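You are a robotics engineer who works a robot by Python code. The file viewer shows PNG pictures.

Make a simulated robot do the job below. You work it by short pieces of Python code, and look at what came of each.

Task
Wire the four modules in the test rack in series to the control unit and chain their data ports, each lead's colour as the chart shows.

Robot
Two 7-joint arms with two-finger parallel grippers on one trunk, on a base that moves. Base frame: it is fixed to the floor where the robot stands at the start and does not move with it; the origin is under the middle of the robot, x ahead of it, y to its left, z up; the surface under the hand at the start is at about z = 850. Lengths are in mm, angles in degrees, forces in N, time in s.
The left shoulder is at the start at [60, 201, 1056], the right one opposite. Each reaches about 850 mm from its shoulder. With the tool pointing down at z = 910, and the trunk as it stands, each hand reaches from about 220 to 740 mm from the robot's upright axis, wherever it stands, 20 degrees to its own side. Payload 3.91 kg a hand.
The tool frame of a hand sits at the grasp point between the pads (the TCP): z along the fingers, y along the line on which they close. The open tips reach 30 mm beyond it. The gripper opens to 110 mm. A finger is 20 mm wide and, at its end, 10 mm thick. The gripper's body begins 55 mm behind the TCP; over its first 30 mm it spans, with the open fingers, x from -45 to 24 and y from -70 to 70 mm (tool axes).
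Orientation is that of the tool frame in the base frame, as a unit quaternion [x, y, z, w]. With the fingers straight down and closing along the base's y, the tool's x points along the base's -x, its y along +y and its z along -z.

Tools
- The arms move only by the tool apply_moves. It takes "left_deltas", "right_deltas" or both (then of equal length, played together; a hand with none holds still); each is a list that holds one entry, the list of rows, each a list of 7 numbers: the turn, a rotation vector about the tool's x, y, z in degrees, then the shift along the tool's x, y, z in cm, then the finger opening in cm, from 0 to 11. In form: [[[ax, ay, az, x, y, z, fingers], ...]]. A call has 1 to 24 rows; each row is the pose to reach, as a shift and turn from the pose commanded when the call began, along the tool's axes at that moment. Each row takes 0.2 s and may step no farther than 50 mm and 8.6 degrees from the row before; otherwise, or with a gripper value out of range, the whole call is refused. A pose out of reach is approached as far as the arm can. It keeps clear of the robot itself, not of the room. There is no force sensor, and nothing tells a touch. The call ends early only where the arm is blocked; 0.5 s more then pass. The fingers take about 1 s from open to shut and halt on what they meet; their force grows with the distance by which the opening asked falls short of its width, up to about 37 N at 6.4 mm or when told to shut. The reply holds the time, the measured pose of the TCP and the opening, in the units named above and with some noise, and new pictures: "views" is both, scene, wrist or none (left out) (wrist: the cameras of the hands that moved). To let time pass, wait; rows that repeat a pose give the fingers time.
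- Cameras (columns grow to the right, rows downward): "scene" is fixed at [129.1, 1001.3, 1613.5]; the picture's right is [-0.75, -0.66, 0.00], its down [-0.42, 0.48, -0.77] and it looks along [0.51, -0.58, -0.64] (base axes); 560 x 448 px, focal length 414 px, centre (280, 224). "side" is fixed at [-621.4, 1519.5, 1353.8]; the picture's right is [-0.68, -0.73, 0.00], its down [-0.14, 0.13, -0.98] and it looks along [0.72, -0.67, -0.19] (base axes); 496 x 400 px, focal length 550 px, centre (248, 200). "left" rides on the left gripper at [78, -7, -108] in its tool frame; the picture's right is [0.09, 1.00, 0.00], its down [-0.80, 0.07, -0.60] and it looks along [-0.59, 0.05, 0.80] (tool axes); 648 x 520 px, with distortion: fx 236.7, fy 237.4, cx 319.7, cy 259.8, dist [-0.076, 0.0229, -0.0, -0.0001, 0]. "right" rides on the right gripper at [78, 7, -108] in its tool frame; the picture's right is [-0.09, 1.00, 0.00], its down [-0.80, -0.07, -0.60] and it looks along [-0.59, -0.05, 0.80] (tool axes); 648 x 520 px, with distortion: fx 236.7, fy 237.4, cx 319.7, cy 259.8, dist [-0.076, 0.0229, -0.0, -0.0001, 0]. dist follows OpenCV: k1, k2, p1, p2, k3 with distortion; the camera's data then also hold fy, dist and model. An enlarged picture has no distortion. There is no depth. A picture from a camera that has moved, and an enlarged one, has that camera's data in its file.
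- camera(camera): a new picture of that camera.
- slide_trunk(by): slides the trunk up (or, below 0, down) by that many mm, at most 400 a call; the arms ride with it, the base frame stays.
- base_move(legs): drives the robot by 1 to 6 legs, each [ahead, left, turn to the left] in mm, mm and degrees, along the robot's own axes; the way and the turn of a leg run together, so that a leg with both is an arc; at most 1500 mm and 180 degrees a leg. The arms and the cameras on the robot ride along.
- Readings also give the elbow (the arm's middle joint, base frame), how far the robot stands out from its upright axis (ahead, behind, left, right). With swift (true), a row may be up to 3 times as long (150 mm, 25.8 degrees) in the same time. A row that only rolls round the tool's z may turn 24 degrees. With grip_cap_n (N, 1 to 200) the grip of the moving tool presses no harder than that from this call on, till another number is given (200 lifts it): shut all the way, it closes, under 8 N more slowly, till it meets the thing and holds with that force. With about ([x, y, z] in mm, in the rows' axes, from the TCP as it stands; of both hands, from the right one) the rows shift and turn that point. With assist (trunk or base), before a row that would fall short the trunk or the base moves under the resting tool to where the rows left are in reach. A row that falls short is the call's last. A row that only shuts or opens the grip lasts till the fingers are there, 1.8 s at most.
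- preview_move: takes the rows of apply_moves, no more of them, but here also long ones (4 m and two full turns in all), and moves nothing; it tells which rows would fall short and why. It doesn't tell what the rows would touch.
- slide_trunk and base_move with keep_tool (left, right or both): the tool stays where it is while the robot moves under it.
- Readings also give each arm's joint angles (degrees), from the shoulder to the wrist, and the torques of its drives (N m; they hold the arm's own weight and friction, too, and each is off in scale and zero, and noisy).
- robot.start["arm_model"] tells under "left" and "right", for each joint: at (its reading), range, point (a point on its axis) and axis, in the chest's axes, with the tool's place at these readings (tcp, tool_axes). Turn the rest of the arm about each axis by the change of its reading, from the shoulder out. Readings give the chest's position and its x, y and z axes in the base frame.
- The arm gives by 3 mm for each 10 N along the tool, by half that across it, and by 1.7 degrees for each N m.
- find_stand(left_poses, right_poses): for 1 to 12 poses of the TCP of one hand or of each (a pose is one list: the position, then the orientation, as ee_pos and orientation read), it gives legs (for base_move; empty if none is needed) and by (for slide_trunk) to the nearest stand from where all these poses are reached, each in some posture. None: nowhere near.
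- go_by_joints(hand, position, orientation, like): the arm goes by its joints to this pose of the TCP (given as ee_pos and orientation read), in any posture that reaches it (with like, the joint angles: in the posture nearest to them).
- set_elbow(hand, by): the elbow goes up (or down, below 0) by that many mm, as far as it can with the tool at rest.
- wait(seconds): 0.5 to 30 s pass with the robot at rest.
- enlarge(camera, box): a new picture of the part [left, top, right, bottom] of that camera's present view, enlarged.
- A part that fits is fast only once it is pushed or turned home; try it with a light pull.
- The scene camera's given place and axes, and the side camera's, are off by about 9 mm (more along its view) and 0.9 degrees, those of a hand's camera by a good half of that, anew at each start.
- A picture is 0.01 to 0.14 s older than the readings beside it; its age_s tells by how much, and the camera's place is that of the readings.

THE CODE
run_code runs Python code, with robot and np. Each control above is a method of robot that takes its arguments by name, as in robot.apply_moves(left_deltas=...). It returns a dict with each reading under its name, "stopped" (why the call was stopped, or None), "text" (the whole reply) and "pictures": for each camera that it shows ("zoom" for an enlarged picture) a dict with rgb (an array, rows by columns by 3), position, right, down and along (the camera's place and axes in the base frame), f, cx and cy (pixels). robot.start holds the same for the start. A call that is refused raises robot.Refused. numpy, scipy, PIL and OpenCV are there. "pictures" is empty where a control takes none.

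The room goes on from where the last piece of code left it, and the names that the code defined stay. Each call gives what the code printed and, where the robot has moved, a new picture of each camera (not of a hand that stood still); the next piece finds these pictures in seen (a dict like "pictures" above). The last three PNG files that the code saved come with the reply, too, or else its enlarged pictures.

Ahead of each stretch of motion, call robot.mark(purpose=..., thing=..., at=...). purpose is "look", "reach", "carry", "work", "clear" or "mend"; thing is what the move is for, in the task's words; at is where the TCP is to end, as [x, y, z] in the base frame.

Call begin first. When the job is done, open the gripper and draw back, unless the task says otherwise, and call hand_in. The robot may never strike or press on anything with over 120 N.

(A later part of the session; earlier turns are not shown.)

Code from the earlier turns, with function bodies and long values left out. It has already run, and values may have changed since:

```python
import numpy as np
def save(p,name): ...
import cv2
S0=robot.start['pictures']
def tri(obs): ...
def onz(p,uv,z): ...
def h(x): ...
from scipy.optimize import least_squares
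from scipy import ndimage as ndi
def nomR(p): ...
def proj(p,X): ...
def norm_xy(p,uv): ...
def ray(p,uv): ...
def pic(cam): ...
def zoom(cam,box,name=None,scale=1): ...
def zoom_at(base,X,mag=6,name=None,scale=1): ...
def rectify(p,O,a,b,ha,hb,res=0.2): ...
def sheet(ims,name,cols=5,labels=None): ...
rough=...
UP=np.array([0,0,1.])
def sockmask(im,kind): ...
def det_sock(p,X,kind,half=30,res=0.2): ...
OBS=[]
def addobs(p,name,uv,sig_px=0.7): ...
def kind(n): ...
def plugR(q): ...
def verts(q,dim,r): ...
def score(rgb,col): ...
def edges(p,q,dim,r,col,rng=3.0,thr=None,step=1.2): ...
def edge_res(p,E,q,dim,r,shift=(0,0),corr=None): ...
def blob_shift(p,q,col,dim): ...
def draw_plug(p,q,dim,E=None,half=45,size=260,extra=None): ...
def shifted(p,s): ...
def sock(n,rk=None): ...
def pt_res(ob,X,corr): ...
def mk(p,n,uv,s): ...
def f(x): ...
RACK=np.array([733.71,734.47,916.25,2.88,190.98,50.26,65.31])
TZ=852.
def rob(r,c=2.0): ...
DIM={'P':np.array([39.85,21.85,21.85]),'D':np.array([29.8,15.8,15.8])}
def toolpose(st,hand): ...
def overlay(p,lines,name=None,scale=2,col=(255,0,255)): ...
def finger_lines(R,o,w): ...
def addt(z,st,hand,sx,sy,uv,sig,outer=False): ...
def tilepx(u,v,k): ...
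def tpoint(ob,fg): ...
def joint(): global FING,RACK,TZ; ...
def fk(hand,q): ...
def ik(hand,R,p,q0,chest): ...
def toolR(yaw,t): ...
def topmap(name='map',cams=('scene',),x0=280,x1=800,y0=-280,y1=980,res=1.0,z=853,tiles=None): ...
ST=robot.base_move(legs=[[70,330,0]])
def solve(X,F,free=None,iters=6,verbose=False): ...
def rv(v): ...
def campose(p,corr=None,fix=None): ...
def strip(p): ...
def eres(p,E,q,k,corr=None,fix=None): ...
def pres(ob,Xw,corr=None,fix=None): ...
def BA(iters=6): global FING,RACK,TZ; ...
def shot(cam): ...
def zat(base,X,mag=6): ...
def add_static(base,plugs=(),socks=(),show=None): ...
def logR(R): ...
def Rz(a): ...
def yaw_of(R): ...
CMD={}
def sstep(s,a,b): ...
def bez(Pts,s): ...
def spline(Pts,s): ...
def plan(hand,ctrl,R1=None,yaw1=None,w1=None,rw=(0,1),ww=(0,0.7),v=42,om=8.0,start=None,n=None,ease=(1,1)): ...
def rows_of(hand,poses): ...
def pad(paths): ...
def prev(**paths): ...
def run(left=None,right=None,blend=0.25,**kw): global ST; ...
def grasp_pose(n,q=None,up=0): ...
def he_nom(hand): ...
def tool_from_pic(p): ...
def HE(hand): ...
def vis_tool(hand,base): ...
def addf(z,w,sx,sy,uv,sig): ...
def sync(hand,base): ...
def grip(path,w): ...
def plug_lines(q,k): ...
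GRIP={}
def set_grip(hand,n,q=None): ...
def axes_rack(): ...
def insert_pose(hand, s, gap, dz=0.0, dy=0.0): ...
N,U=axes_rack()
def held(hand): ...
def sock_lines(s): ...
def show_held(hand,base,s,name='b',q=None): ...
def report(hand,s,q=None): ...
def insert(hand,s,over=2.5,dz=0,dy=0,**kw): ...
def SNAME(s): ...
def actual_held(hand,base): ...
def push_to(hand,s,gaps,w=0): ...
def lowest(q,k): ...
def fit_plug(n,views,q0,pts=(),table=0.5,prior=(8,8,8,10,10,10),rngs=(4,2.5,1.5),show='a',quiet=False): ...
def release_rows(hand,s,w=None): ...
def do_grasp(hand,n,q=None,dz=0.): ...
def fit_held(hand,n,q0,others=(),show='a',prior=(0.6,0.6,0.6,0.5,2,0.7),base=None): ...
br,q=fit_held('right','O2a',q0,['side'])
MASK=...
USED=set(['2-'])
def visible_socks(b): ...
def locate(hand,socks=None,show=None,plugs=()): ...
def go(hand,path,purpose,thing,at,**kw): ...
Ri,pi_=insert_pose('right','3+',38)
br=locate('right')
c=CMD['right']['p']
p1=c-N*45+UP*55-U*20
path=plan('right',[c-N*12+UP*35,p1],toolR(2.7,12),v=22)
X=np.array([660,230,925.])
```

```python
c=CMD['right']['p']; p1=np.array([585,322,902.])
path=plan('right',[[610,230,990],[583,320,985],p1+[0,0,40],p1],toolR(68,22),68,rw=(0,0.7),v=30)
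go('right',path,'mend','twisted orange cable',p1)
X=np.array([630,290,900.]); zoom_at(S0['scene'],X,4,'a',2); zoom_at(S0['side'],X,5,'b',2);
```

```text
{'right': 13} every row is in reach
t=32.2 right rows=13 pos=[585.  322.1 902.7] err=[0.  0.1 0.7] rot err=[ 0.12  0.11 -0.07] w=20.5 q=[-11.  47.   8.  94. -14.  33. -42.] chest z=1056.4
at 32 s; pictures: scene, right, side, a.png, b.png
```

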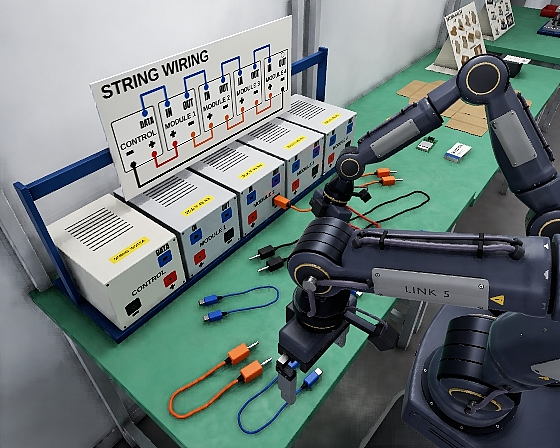

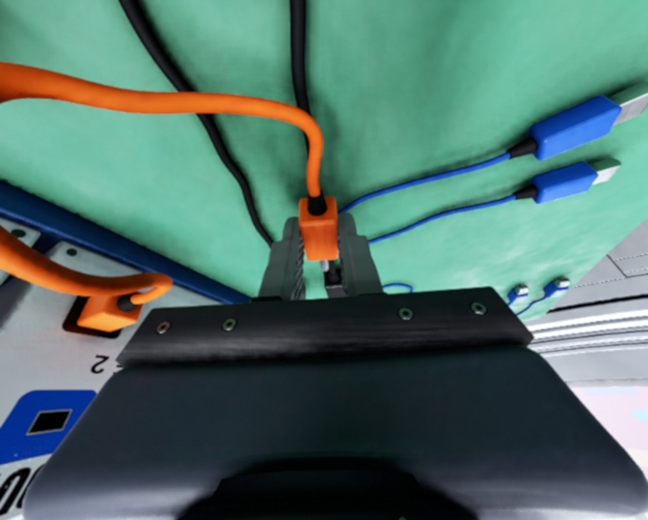

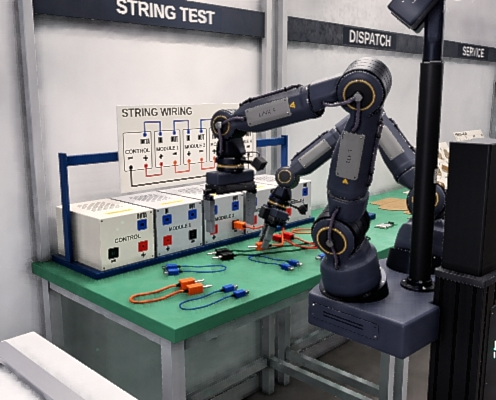

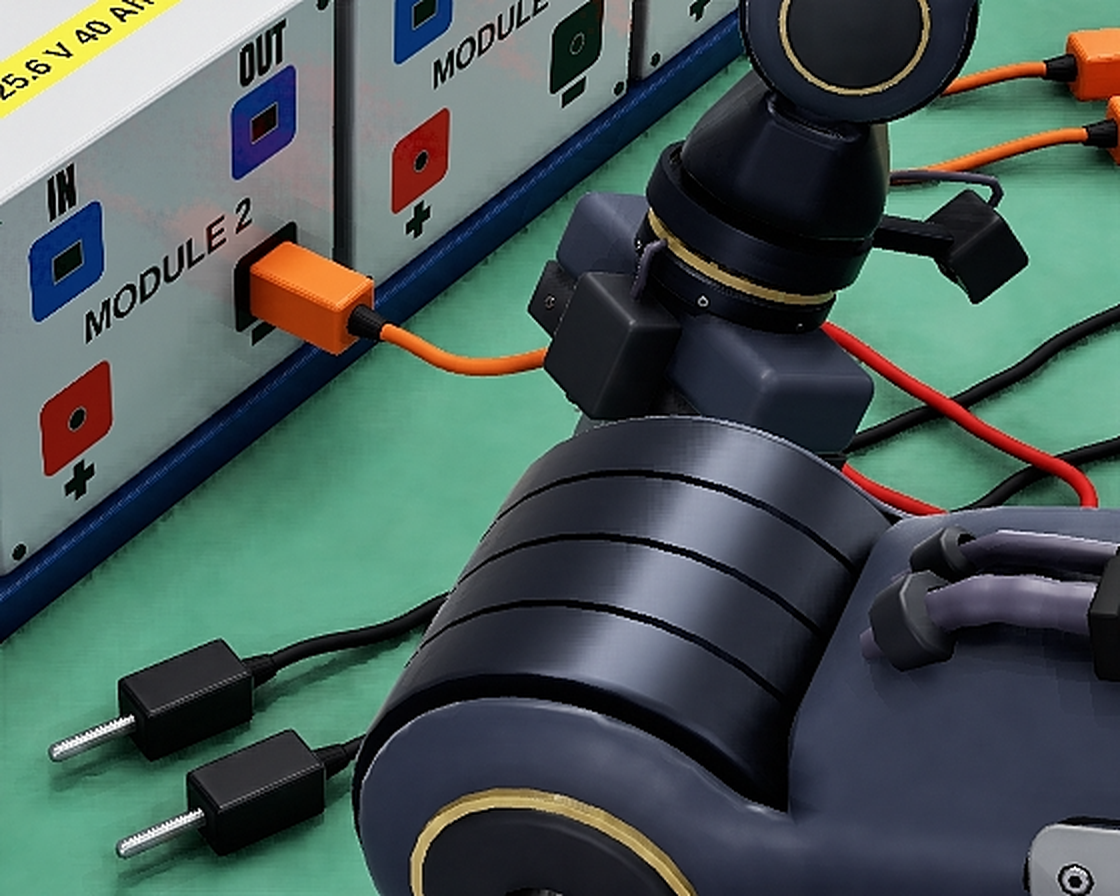

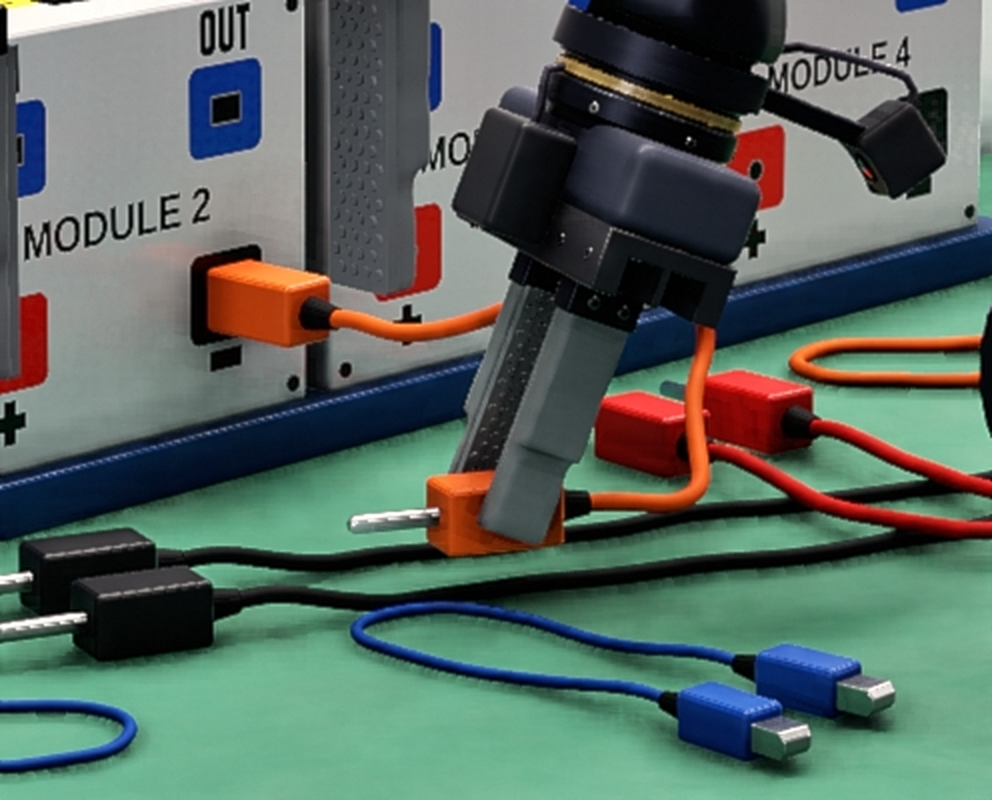

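```python
p1=np.array([648,236,904.])
path=plan('right',[[595,285,900],[615,245,900],p1],toolR(5,22),5,rw=(0,0.85),v=25)
go('right',path,'mend','twisted orange cable',p1)
X=np.array([670,250,900.]); zoom_at(S0['scene'],X,4,'a',2); zoom_at(S0['side'],X,5,'b',2);
```

```text
{'right': 11} every row is in reach
t=34.8 right rows=11 pos=[648.5 238.  904. ] err=[0.5 2.  0. ] rot err=[ 0.3  -0.02  0.08] w=20.5 q=[-32.  50. -28.  91.  -4.  25.  11.] chest z=1056.4
at 35 s; pictures: scene, right, side, a.png, b.png
```

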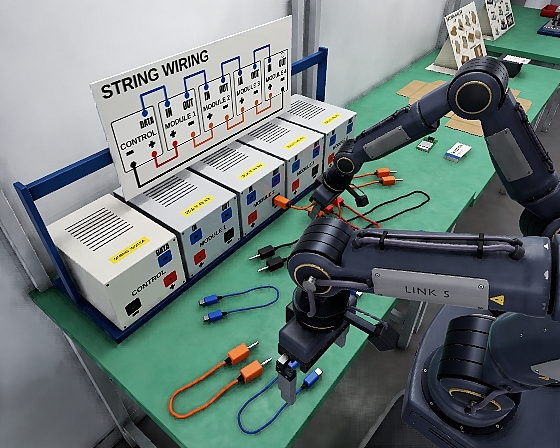

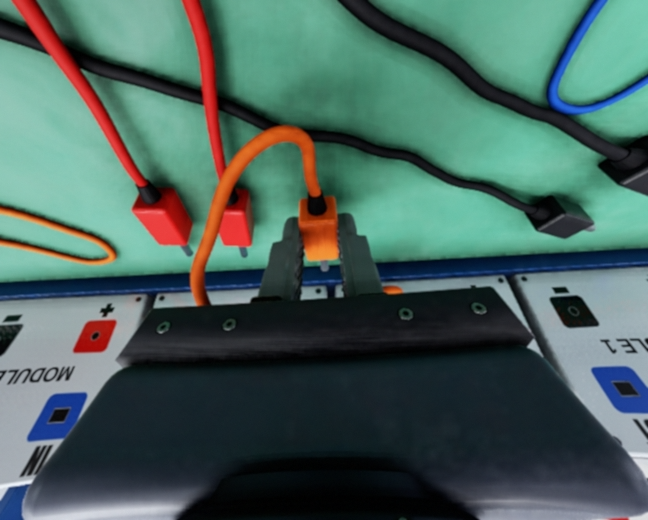

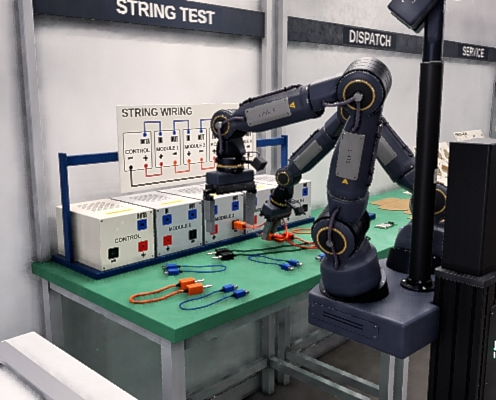

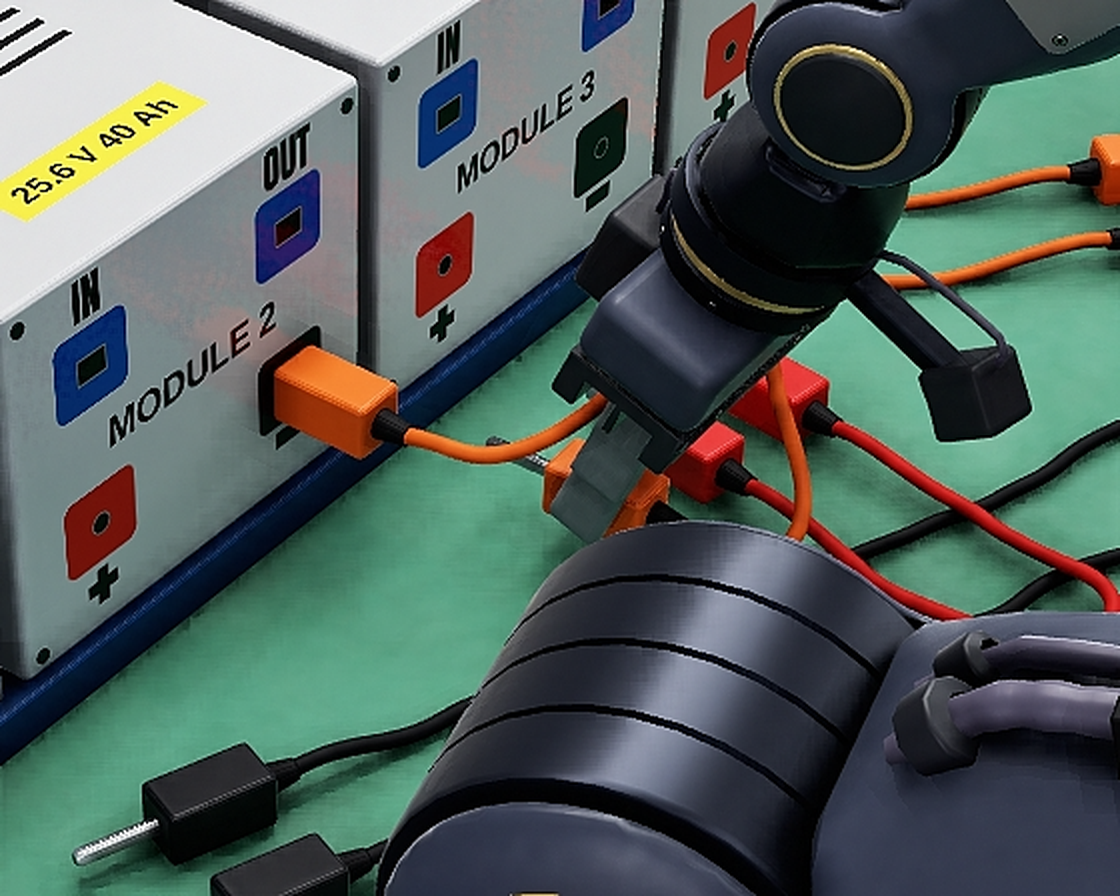

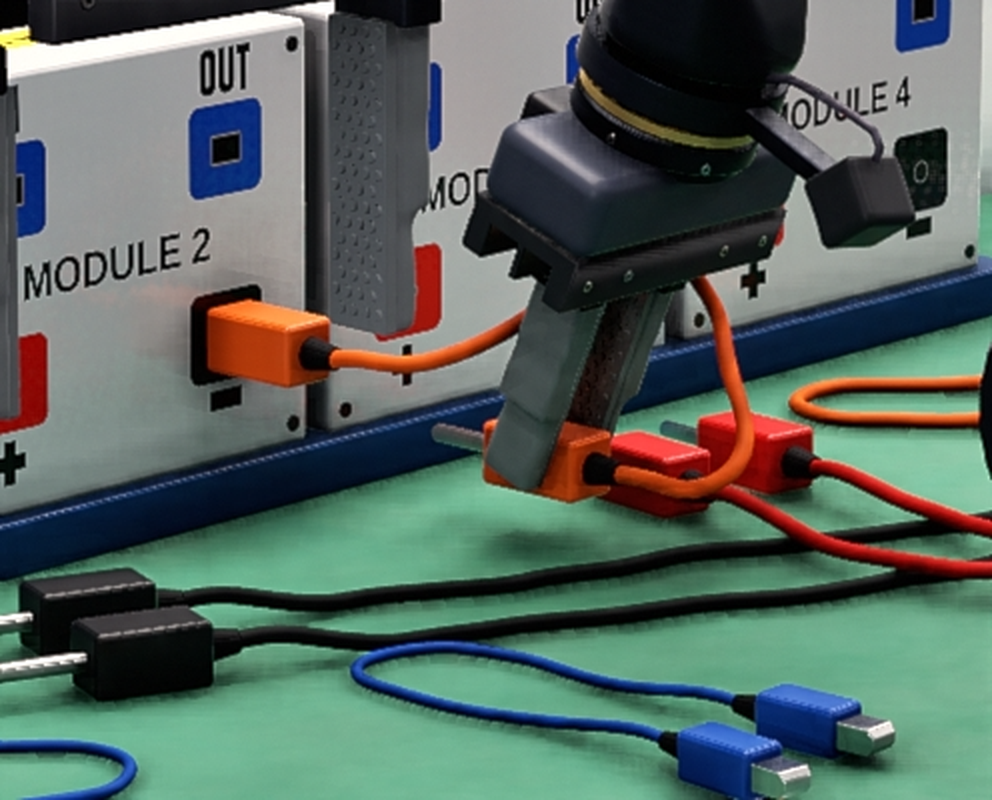

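```python
Ri,pi_=insert_pose('right','3+',37)
path=plan('right',[[660,222,925],pi_-N*15,pi_],Ri,2.7,v=20)
go('right',path,'carry','orange lead to module 3 plus',insert_pose('right','3+',0)[1])
br=locate('right'); sync('right',br); report('right','3+'); show_held('right',br,'3+')
X=np.array([700,230,920.]); zoom_at(S0['side'],X,6,'a',1.6);
```

```text
{'right': 6} every row is in reach
t=36.3 right rows=6 pos=[694.4 203.6 938.7] err=[1.59 0.6  0.39] rot err=[-0.14 -0.14 -0.02] w=20.5 q=[-27.  49. -27.  81.  -4.  34.   8.] chest z=1056.4
right13 [-0.04  0.07 -0.01  0.38  1.05 -2.04]
{'2+': (-0.2, 0.0), '2I': (0.1, -0.1), '3-': (0.2, 0.1), '4+': (-0.1, -0.1)}
sync right [ 0.    0.17 -0.09] [-0.06  0.07  0.13]
tip (N,U,z) [-6.6   0.4  -0.03] front [-36.6    0.33  -0.01] ang [ 0.13  0.04 -0.09]
at 36 s; pictures: scene, right, side, b.png, a.png
```

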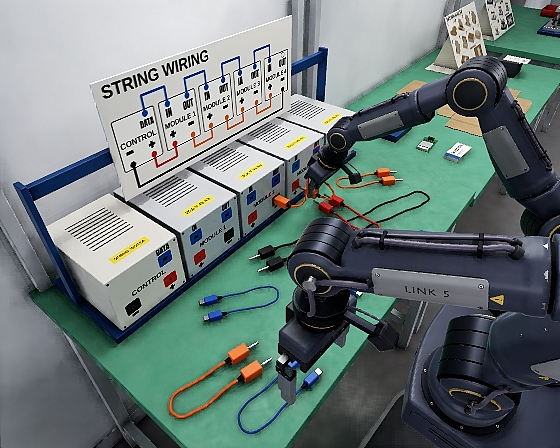

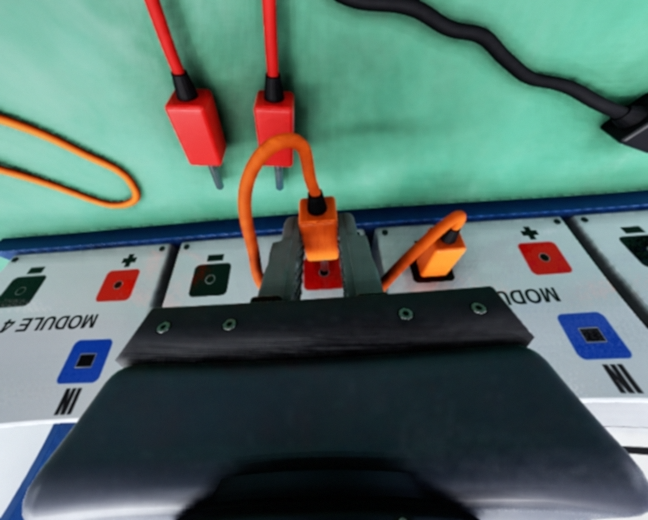

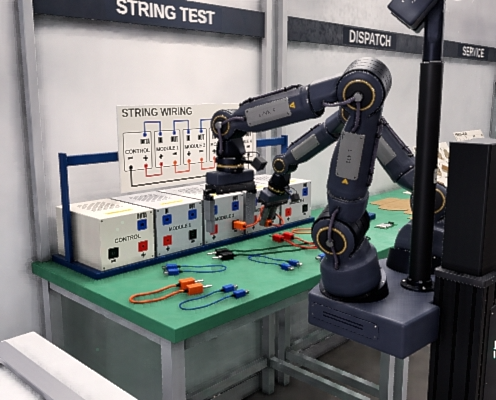

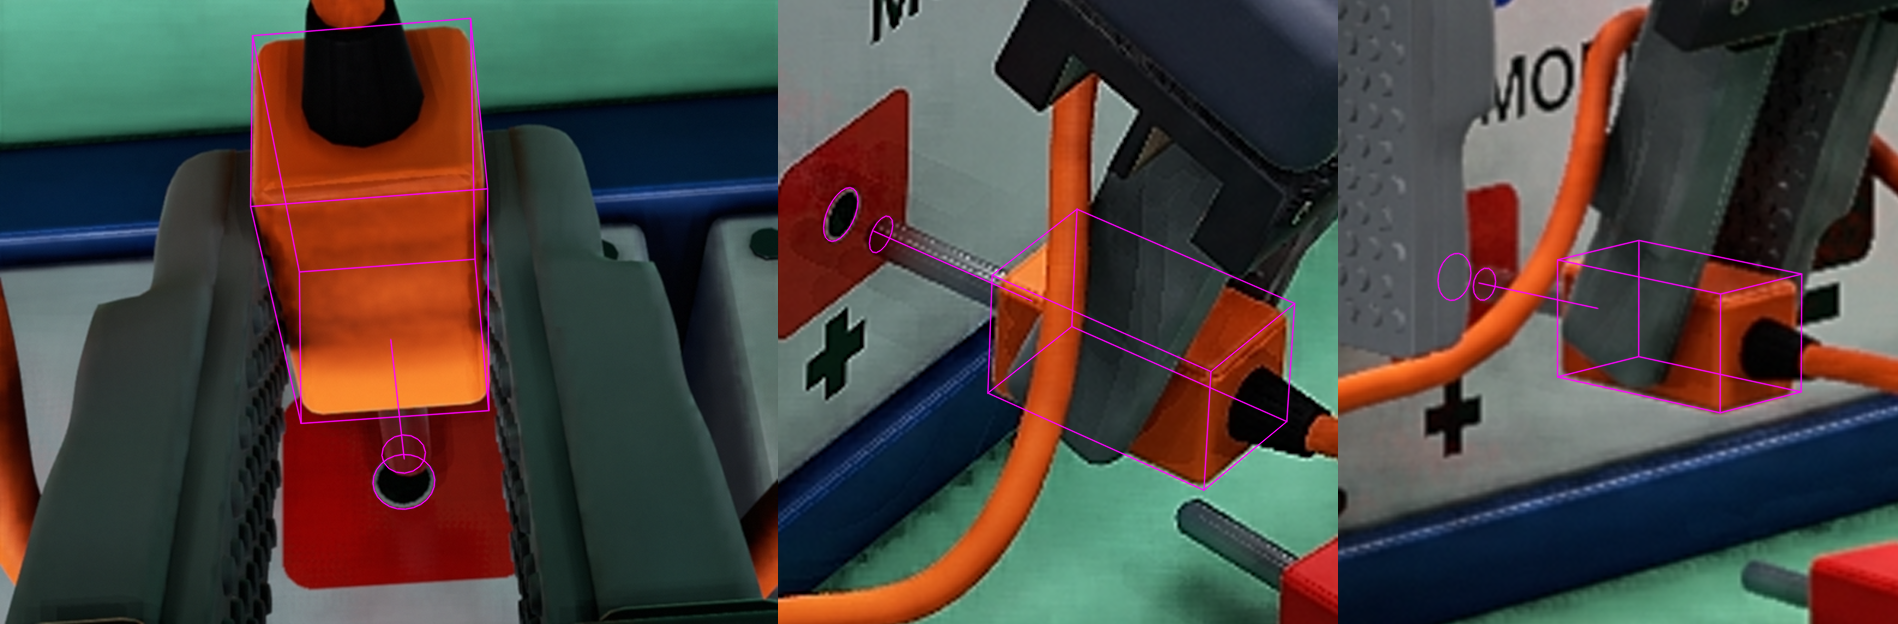

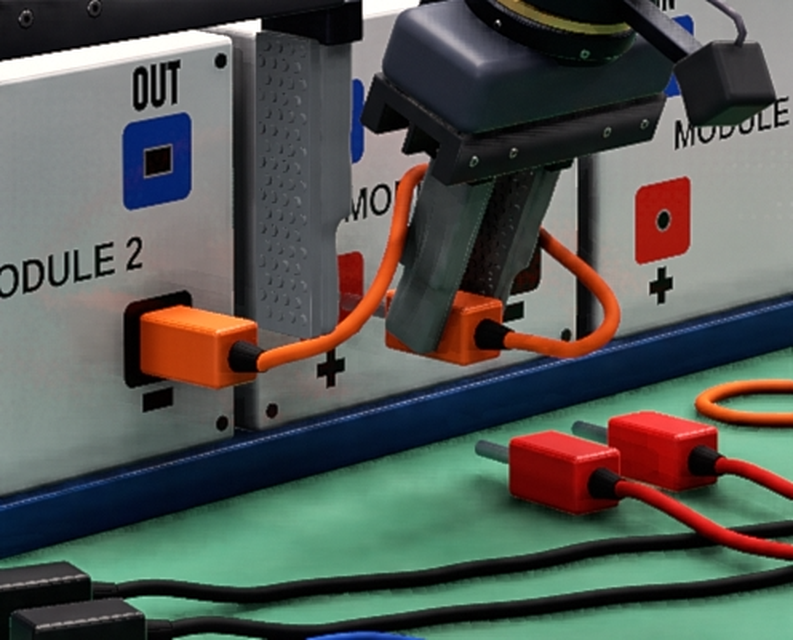

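```python
def insert(hand,s,over=11,pull=3.0,dz=0,dy=0):
    k=kind(GRIP[hand]['n']); gaps=([33,29,22,14,7,1,-5] if k=='P' else [15,12,8,3,-3])+[-over,-over]+([-3,pull] if pull is not None else [])
    q=held(hand); g0=(sock(s)-q[:3])@axes_rack()[0]-DIM[k][0]/2; gaps=[g for g in gaps if g<g0-0.5]
    path=[]
    for g in gaps:
        R,p=insert_pose(hand,s,g,dz,dy); path.append(dict(R=R,p=p,w=0,yaw=yaw_of(R)))
    robot.mark(purpose='work',thing='push the plug home in '+SNAME(s),at=list(map(float,insert_pose(hand,s,0.4)[1])))
    t0=np.array(ST[hand+'_joint torques']); run(**{hand:path},blend=0); USED.add(s); print('torque change',np.array(ST[hand+'_joint torques'])-t0)
    b=locate(hand); q=actual_held(hand,b); report(hand,s,q); show_held(hand,b,s,q=q); return b
br=insert('right','3+')
```

```text
t=38.7 right rows=11 pos=[729.6 203.7 938.2] err=[ 2.83 -0.91 -0.11] rot err=[ 0.02 -0.03 -0.22] w=20.5 q=[-24.  54. -27.  71.  -1.  38.   6.] chest z=1055.6
torque change [-1.77 -1.24  0.28  1.4   0.13  0.61 -0.03]
right14 [ 0.05  0.13  0.04 -1.55  1.15 -1.26]
{'2+': (0.0, -0.0), '3-': (0.1, -0.1), '4+': (-0.1, 0.0)}
tool vs cmd (N,U,z) [ 2.68 -0.2  -0.2 ] [ 0.11  0.04 -0.24]
tip (N,U,z) [29.67 -0.41 -0.24] front [-0.33 -0.28 -0.22] ang [-0.24  0.03  0.11]
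at 39 s; pictures: scene, right, side, b.png
```

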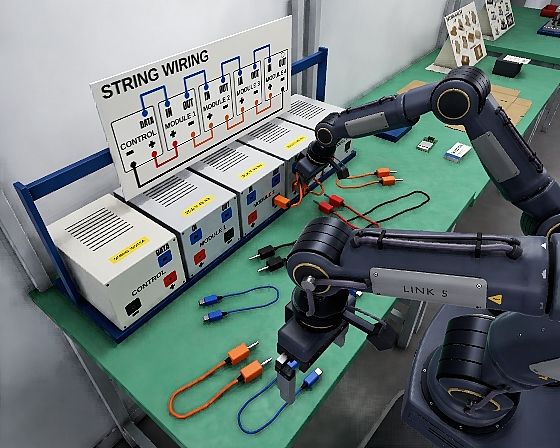

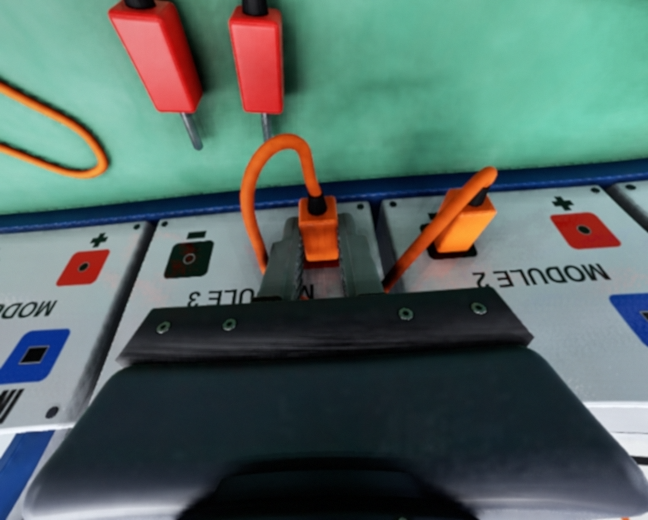

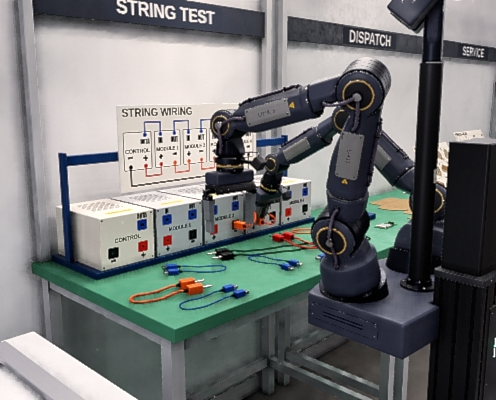

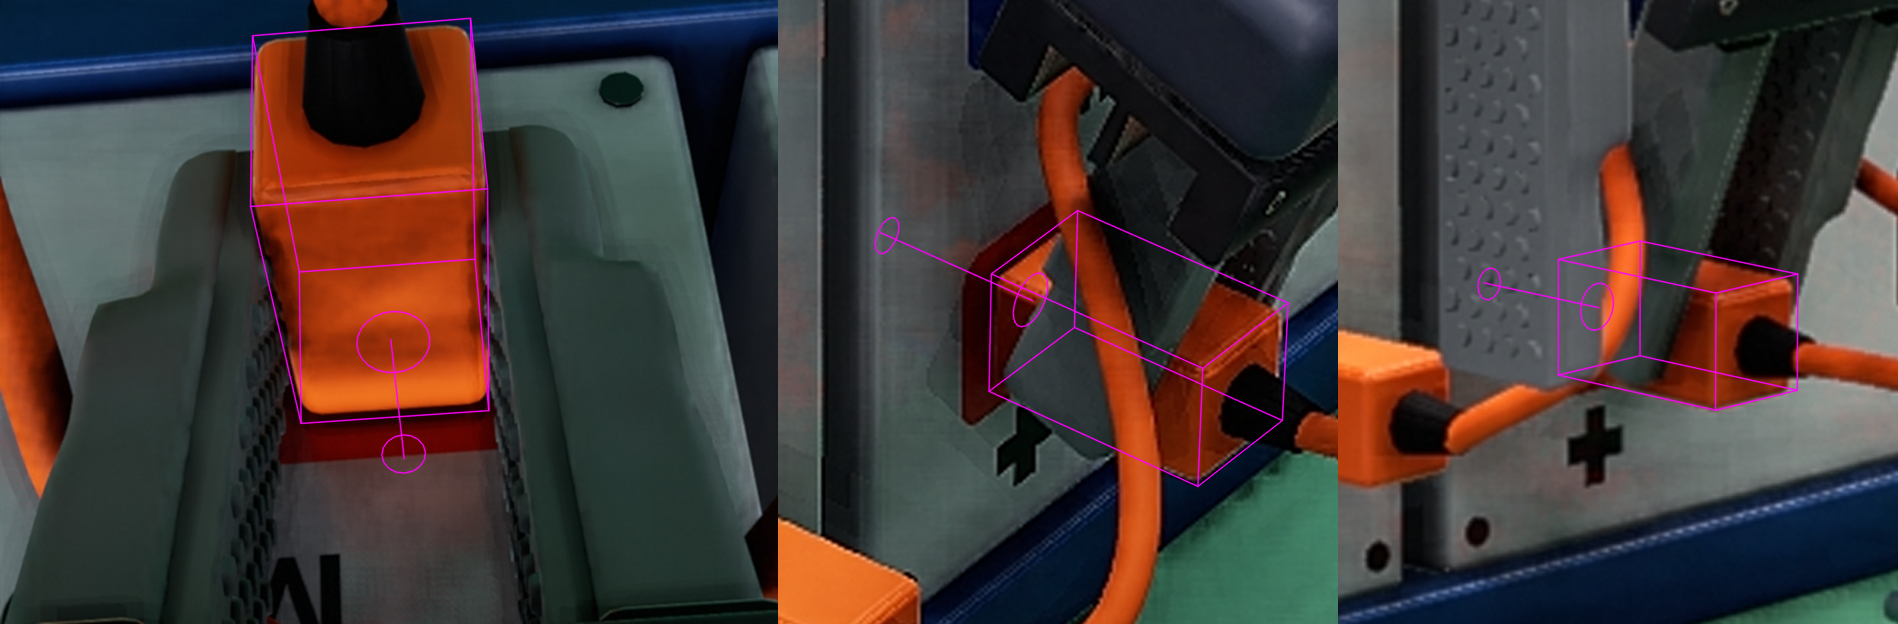

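```python
rel=release_rows('right','3+',33.); c=rel[-1]; p1=np.array([640,170,1075.])
path=rel+plan('right',[c['p']-c['R'][:,2]*70,c['p']-c['R'][:,2]*110,p1],toolR(-15,20),-15,36.,rw=(0.45,1),start=c,v=30)
go('right',path,'clear','orange lead',p1)
X=np.array([670,250,920.]); zoom_at(S0['scene'],X,4,'a',1.6); zoom_at(S0['side'],X,5,'b',1.6);
```

```text
{'right': 10} every row is in reach
STOPPED t: 41.3
left_ee_pos: [307.6, 705.4, 1080.3]
left_orientation: [0.0, 1.0, -0.001, 0.0]
left_width: 109.9
left_joint angles: [15.6, -19.4, -6.5, 117.2, -21.4, 75.3, -17.7]
left_joint torques: [0.26, -1.86, 1.9, -6.03, 0.04, -0.05, 0.03]
left_elbow: [22.4, 614.0, 1368.6]
right_ee_pos: [660.8, 199.7, 1030.6]
right_orientation: [0.056, 0.985, 0.008, 0.165]
right_width: 31.3
right_joint angles: [-34.8, 40.2, -32.5, 79.7, -3.2, 49.1, 16.6]
right_joint torques: [-5.3, -13.81, -0.37, -6.63, -0.04, -0.37, 0.01]
right_elbow: [308.4, 157.5, 1342.2]
right joints allow a turn about the tool's z of: [190.0, -220.0]
trunk travel left (down, up): [-499.0, 91.0]
robot x, y, heading: [70.9, 331.2, 0.4]
stands out: [617.0, 287.0, 444.0, 298.0]
chest position: [68.5, 330.8, 1056.1]
chest axes: [[1.0, 0.0001, -0.0001], [-0.0001, 1.0, 0.0], [0.0001, 0.0, 1.0]]
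stopped in row 9 (right hand): the arm was blocked; the commanded pose is now the measured one
t=41.3 right rows=10 pos=[ 660.8  199.7 1030.6] err=[ 20.8  29.7 -44.4] rot err=[2.13 0.71 8.84] w=31.3 q=[-35.  40. -32.  80.  -3.  49.  17.] chest z=1056.1
at 42 s; pictures: scene, right, side, a.png, b.png
```

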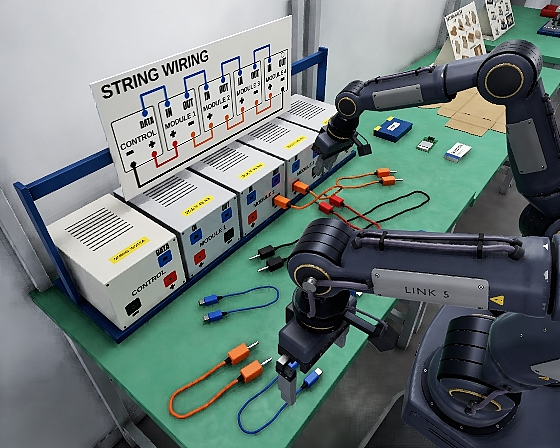

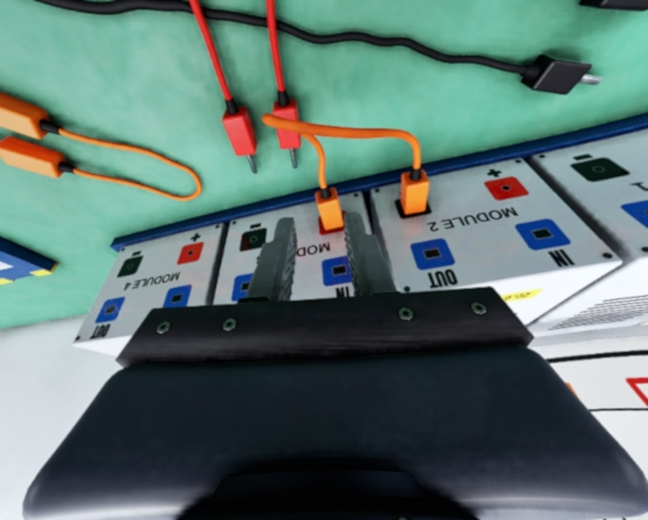

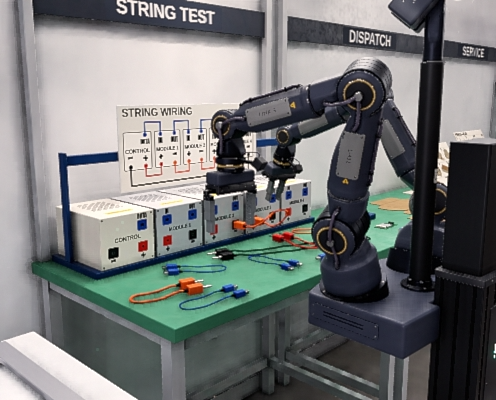

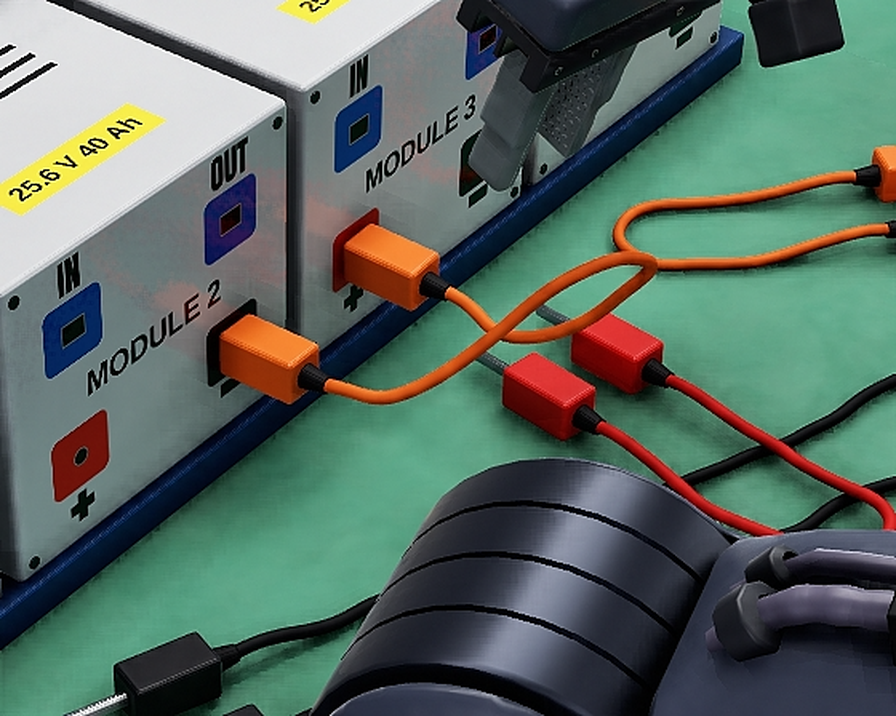

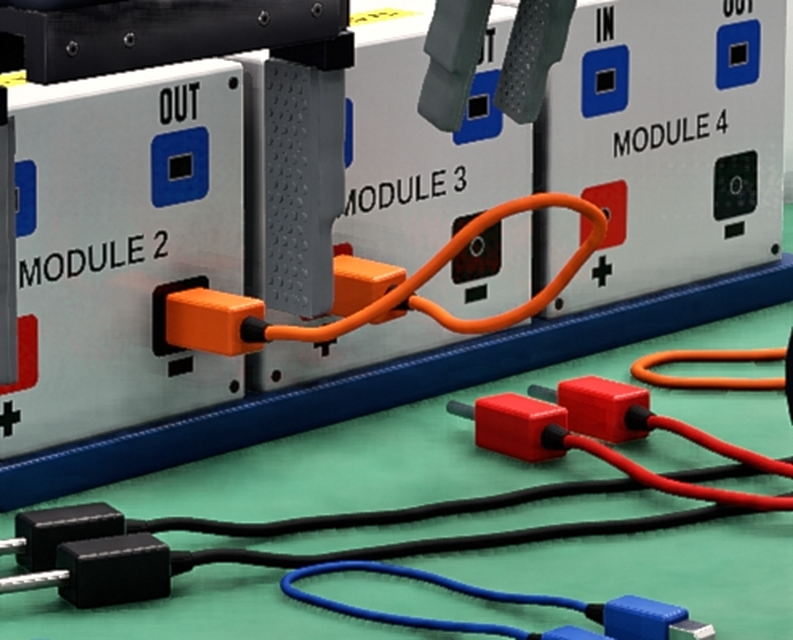

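```python
def seat_pose(n,s): return np.r_[sock(s)-axes_rack()[0]*(DIM[kind(n)][0]/2+0.35),RACK[3],0,0]
def check_seat(n,s,bases,show=None):
    q0=seat_pose(n,s); vs=[zat(b,q0[:3],6 if b['cam'] in('scene','side') else 4) for b in bases]
    q=fit_plug(n,vs,q0,table=0,prior=(3,0.5,0.5,1,1,5),rngs=(3,1.5),show=show,quiet=True)
    print(s,'offset from seated (N,U,z)',np.array([*axes_rack(),UP])@(q[:3]-q0[:3]),'angles',q[3:]-q0[3:],'inliers',fit_plug.score); return q
br=locate('right')
check_seat('O2b','2-',[br,S0['scene'],S0['side']],'a'); check_seat('O2a','3+',[br,S0['scene']],'b')
sync('right',br)
X=np.array([650,220,940.]); zat_=zoom('right',[230,80,470,260],'c',1.5)
```

```text
right15 [ 0.07  0.16 -0.01 -0.39  0.11 -1.87]
{'1-': (-0.1, 0.4), '2+': (-0.0, 0.2), '2I': (0.2, -0.0), '2O': (0.3, -0.0), '3-': (-7.8, -4.0), '4+': (0.4, 0.2), '4-': (0.3, 0.4), '4O': (0.0, 0.3)}
2- offset from seated (N,U,z) [ 0.22 -0.38  0.75] angles [ 0.19 -0.11  0.24] inliers 180
3+ offset from seated (N,U,z) [-0.52  0.52 -0.07] angles [ 0.51 -0.51 -2.05] inliers 111
sync right [ 2.85  2.07 -3.48] [-0.49  0.26 -0.12]
at 42 s; pictures: a.png, b.png, c.png
```

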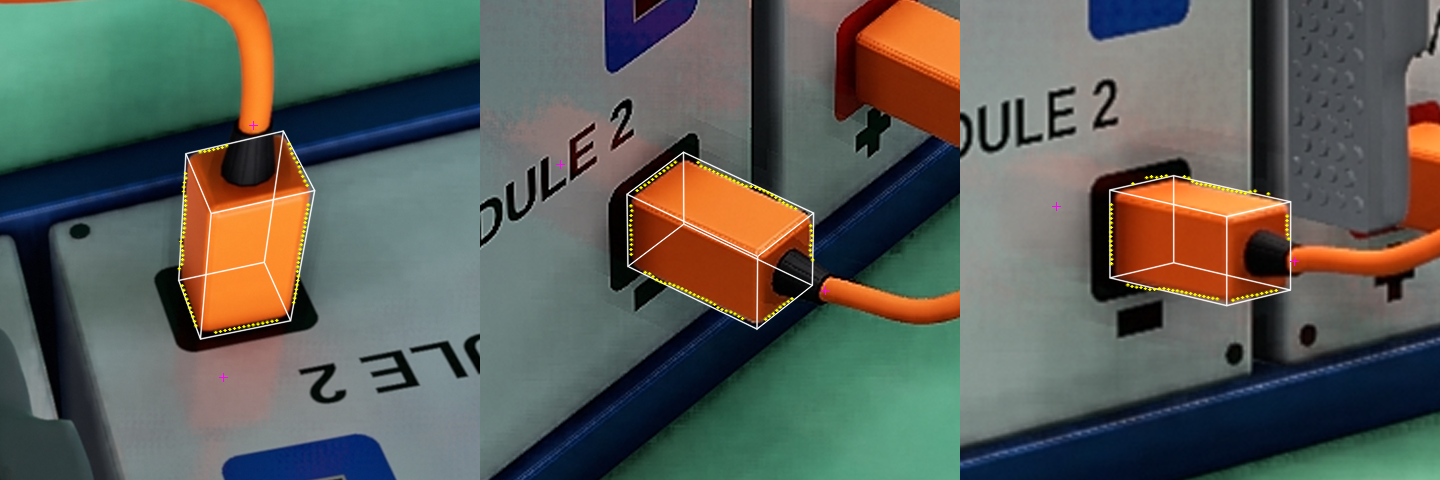

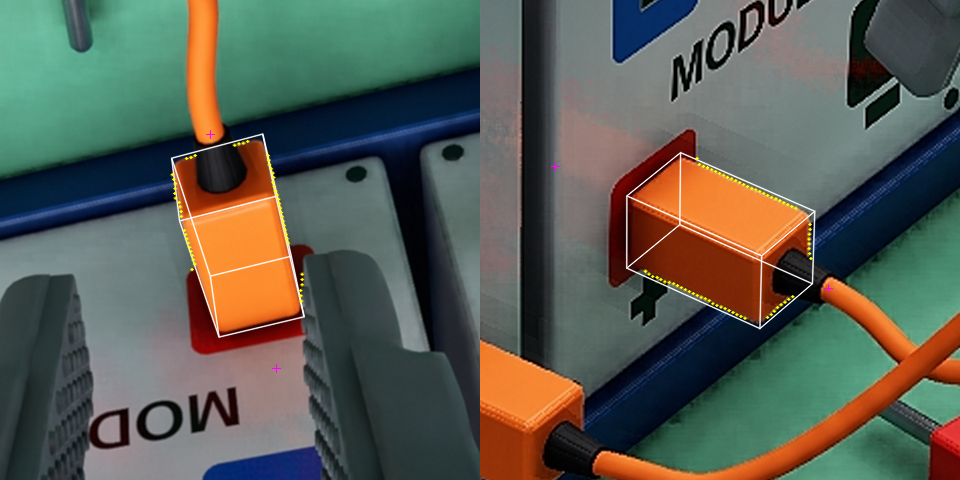

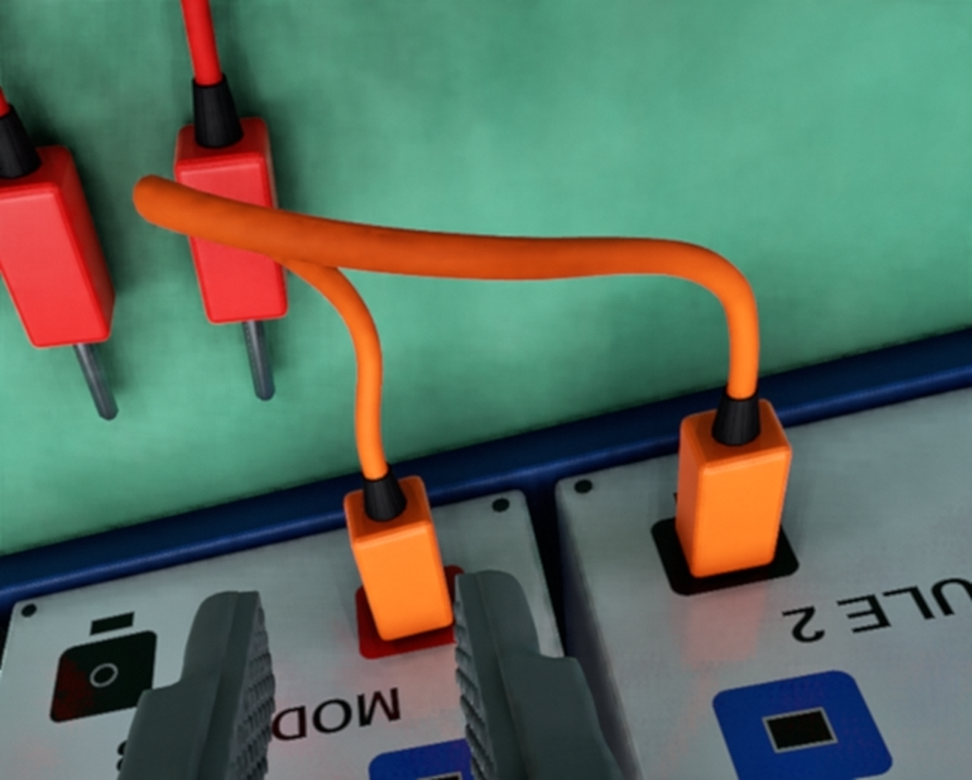

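```python
OBS[:]=[ob for ob in OBS if np.abs(pres(ob,sock(ob['name']))).max()<3]
from scipy.ndimage import distance_transform_edt
def trace_cable(views,init,col,nseg=24,name='a',fixed=(True,True),iters=3):
    # fit a smooth 3D curve to the cable's colour ridge in several views
    init=np.array(init,float); s=np.r_[0,np.cumsum(np.linalg.norm(np.diff(init,axis=0),axis=1))]
    C0=np.column_stack([np.interp(np.linspace(0,s[-1],nseg+1),s,init[:,i]) for i in range(3)])
    DT=[]
    for z in views:
        m=score(z['rgb'],col)>(0.15 if col!='K' else -0.12); DT.append(ndi.gaussian_filter(distance_transform_edt(~m)-distance_transform_edt(m),1))
    def f(x):
        C=x.reshape(-1,3); r=[(C[2:]-2*C[1:-1]+C[:-2]).ravel()*0.35]; L=np.linalg.norm(np.diff(C,axis=0),axis=1); r.append((L-L.mean())*0.5)
        r.append((C[0]-C0[0])*(3 if fixed[0] else .05)); r.append((C[-1]-C0[-1])*(3 if fixed[1] else .05)); r.append((C-C0).ravel()*0.02)
        for z,D in zip(views,DT):
            uv=proj(z,C); R,o=campose(z); k=((C-o)@R[:,2])/z['f']; r.append(rob(np.maximum(0,ndi.map_coordinates(D,[uv[:,1]-.5,uv[:,0]-.5],order=1,mode='nearest')*k+2.0),6))
        return np.concatenate(r)
    C=least_squares(f,C0.ravel(),diff_step=1e-4,max_nfev=60).x.reshape(-1,3)
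    sheet([overlay(z,[C],scale=1,col=(0,255,255)) for z in views],name,3); print('length',np.linalg.norm(np.diff(C,axis=0),axis=1).sum().round()); return C
X=np.array([670,230,930.]); vs=[zoom_at(S0['scene'],X,5),zoom_at(S0['side'],X,6),zat(br,X,2.2)]
N,U=axes_rack()
C=trace_cable(vs,[sock('2-')-N*52,[665,280,912],[655,230,940],[650,180,965],[650,150,955],[655,175,920],[675,203,908],sock('3+')-N*52],'O'); print(C[::2].round())
```

```text
length 309.0
[[703. 294. 914.]
 [681. 289. 919.]
 [663. 279. 928.]
 [653. 261. 939.]
 [647. 238. 944.]
 [642. 215. 955.]
 [624. 200. 970.]
 [614. 182. 962.]
 [619. 167. 951.]
 [633. 182. 936.]
 [650. 198. 918.]
 [677. 206. 910.]
 [708. 204. 914.]]
at 42 s; pictures: a.png
```

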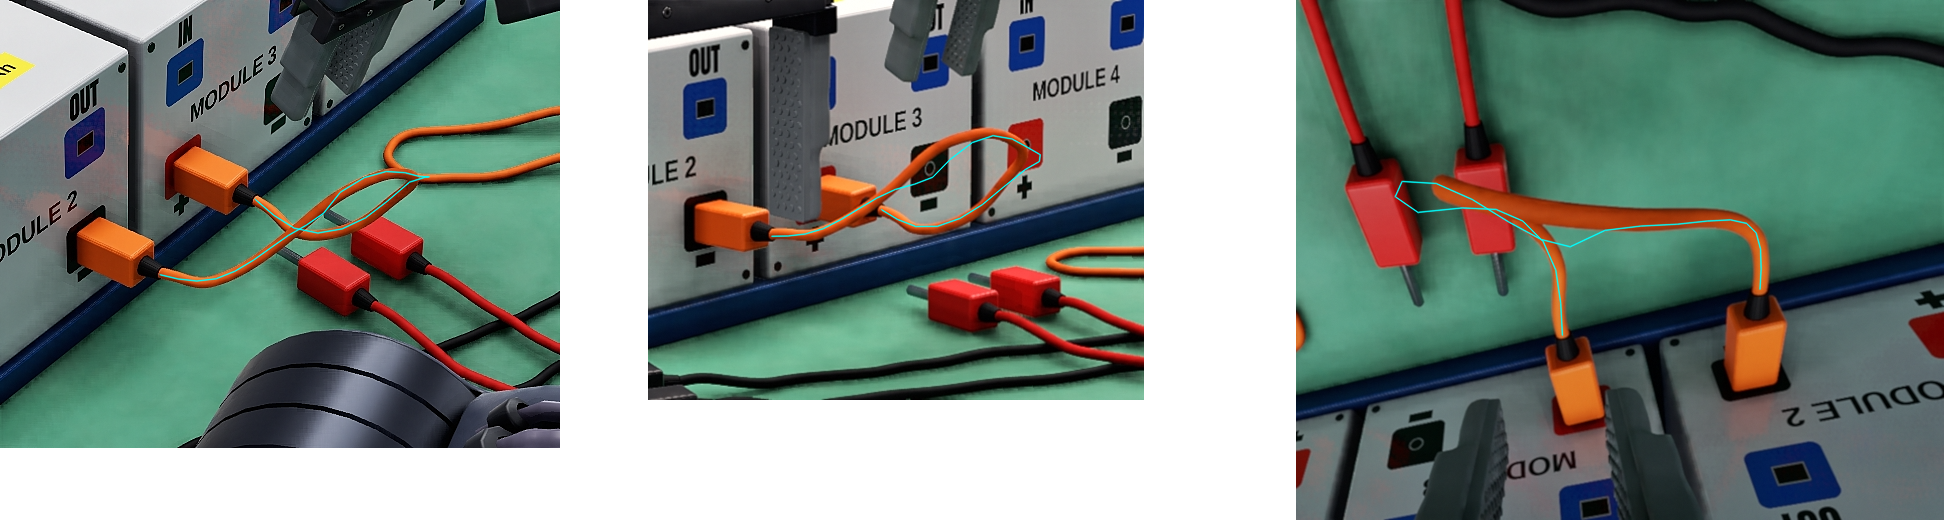

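```python
print(tri([(vs[0],(419,176)),(vs[1],(377,150)),(vs[2],(139,186))]))
C=trace_cable(vs,[sock('2-')-N*52,[675,290,916],[655,270,930],[643,235,955],[632,205,972],[622,185,962],[628,183,940],[650,198,918],[677,206,910],sock('3+')-N*52],'O'); print(C[::2].round())
```

```text
(array([615.27, 181.67, 960.58]), [0.9, 1.1, 0.3])
length 284.0
[[703. 294. 914.]
 [681. 287. 918.]
 [663. 276. 928.]
 [650. 262. 942.]
 [639. 246. 957.]
 [630. 227. 969.]
 [622. 206. 973.]
 [619. 188. 962.]
 [626. 186. 941.]
 [641. 194. 924.]
 [660. 203. 913.]
 [683. 206. 910.]
 [708. 204. 914.]]
at 42 s; pictures: a.png
```

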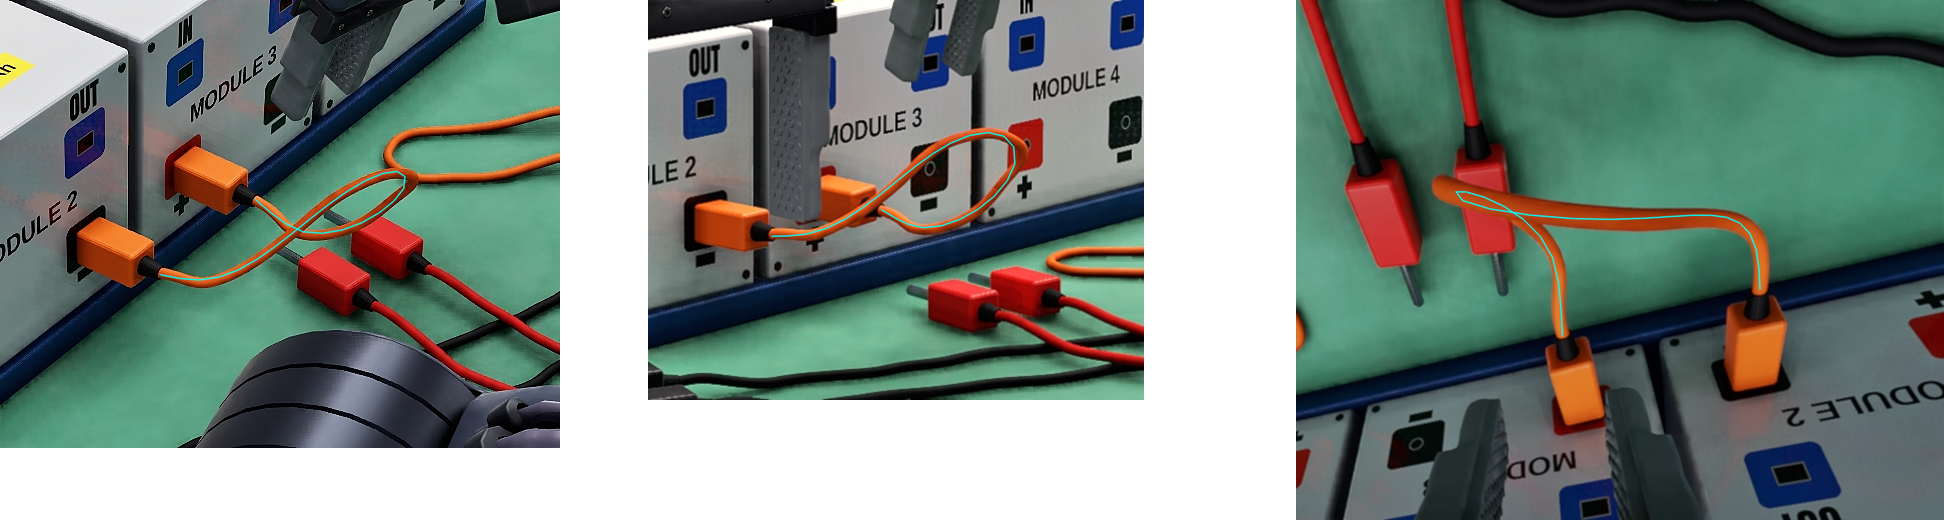

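```python
zb=zoom_at(S0['scene'],[590,560,851],4.5)
C=trace_cable([zb],[[648,606,855],[620,570,851],[600,525,851],[580,503,851],[555,515,851],[552,548,851],[580,590,851],[606,630,855]],'B',name='a')
m=score(zb['rgb'],'B')>0.15; vv,uu=np.nonzero(m); XY=np.array([onz(zb,(u+.5,v+.5),TZ+2)[:2] for u,v in zip(uu[::3],vv[::3])])
d=np.array([np.cos(np.radians(61)),np.sin(np.radians(61))]); sel=XY[(np.linalg.norm(XY-[578,532],axis=1)<45)&((XY-[578,532])@d<3)]
cc=least_squares(lambda x:np.linalg.norm(sel-x[:2],axis=1)-x[2],[578,532,28]).x; print('bight',cc)
ph=np.array([cc[0],cc[1],TZ+30+32])
pl=plan('left',[[450,640,1075],ph+[0,0,90],ph],toolR(50,0),50,10.)
pr=plan('right',[[600,130,1090],[520,-40,1085],[470,-130,1070]],toolR(-65,12),-65,38.)
r=prev(left=pl,right=pr)
if 'every row' in r['text']:
    robot.mark(purpose='reach',thing='blue lead lying in the way of the power leads',at=[float(cc[0]),float(cc[1]),float(TZ+30.7)]); run(left=pl,right=pr)
```

```text
length 284.0
bight [577.72 528.03  26.49]
{'left': 12, 'right': 12} every row is in reach
t=45.6 left rows=12 pos=[576.8 528.7 912. ] err=[-0.92  0.67  0.7 ] rot err=[ 0.   0.  -0.1] w=10.3 q=[ -2.  39.   2.  92. -27.  53.  71.] chest z=1055.6
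t=45.6 right rows=12 pos=[ 467.4 -129.  1070.4] err=[-2.6  1.   0.4] rot err=[-0.07 -0.35  0.02] w=37.0 q=[-32.  12. -64.  94. -15.  60.  40.] chest z=1055.6
at 46 s; pictures: scene, right, left, side, a.png
```

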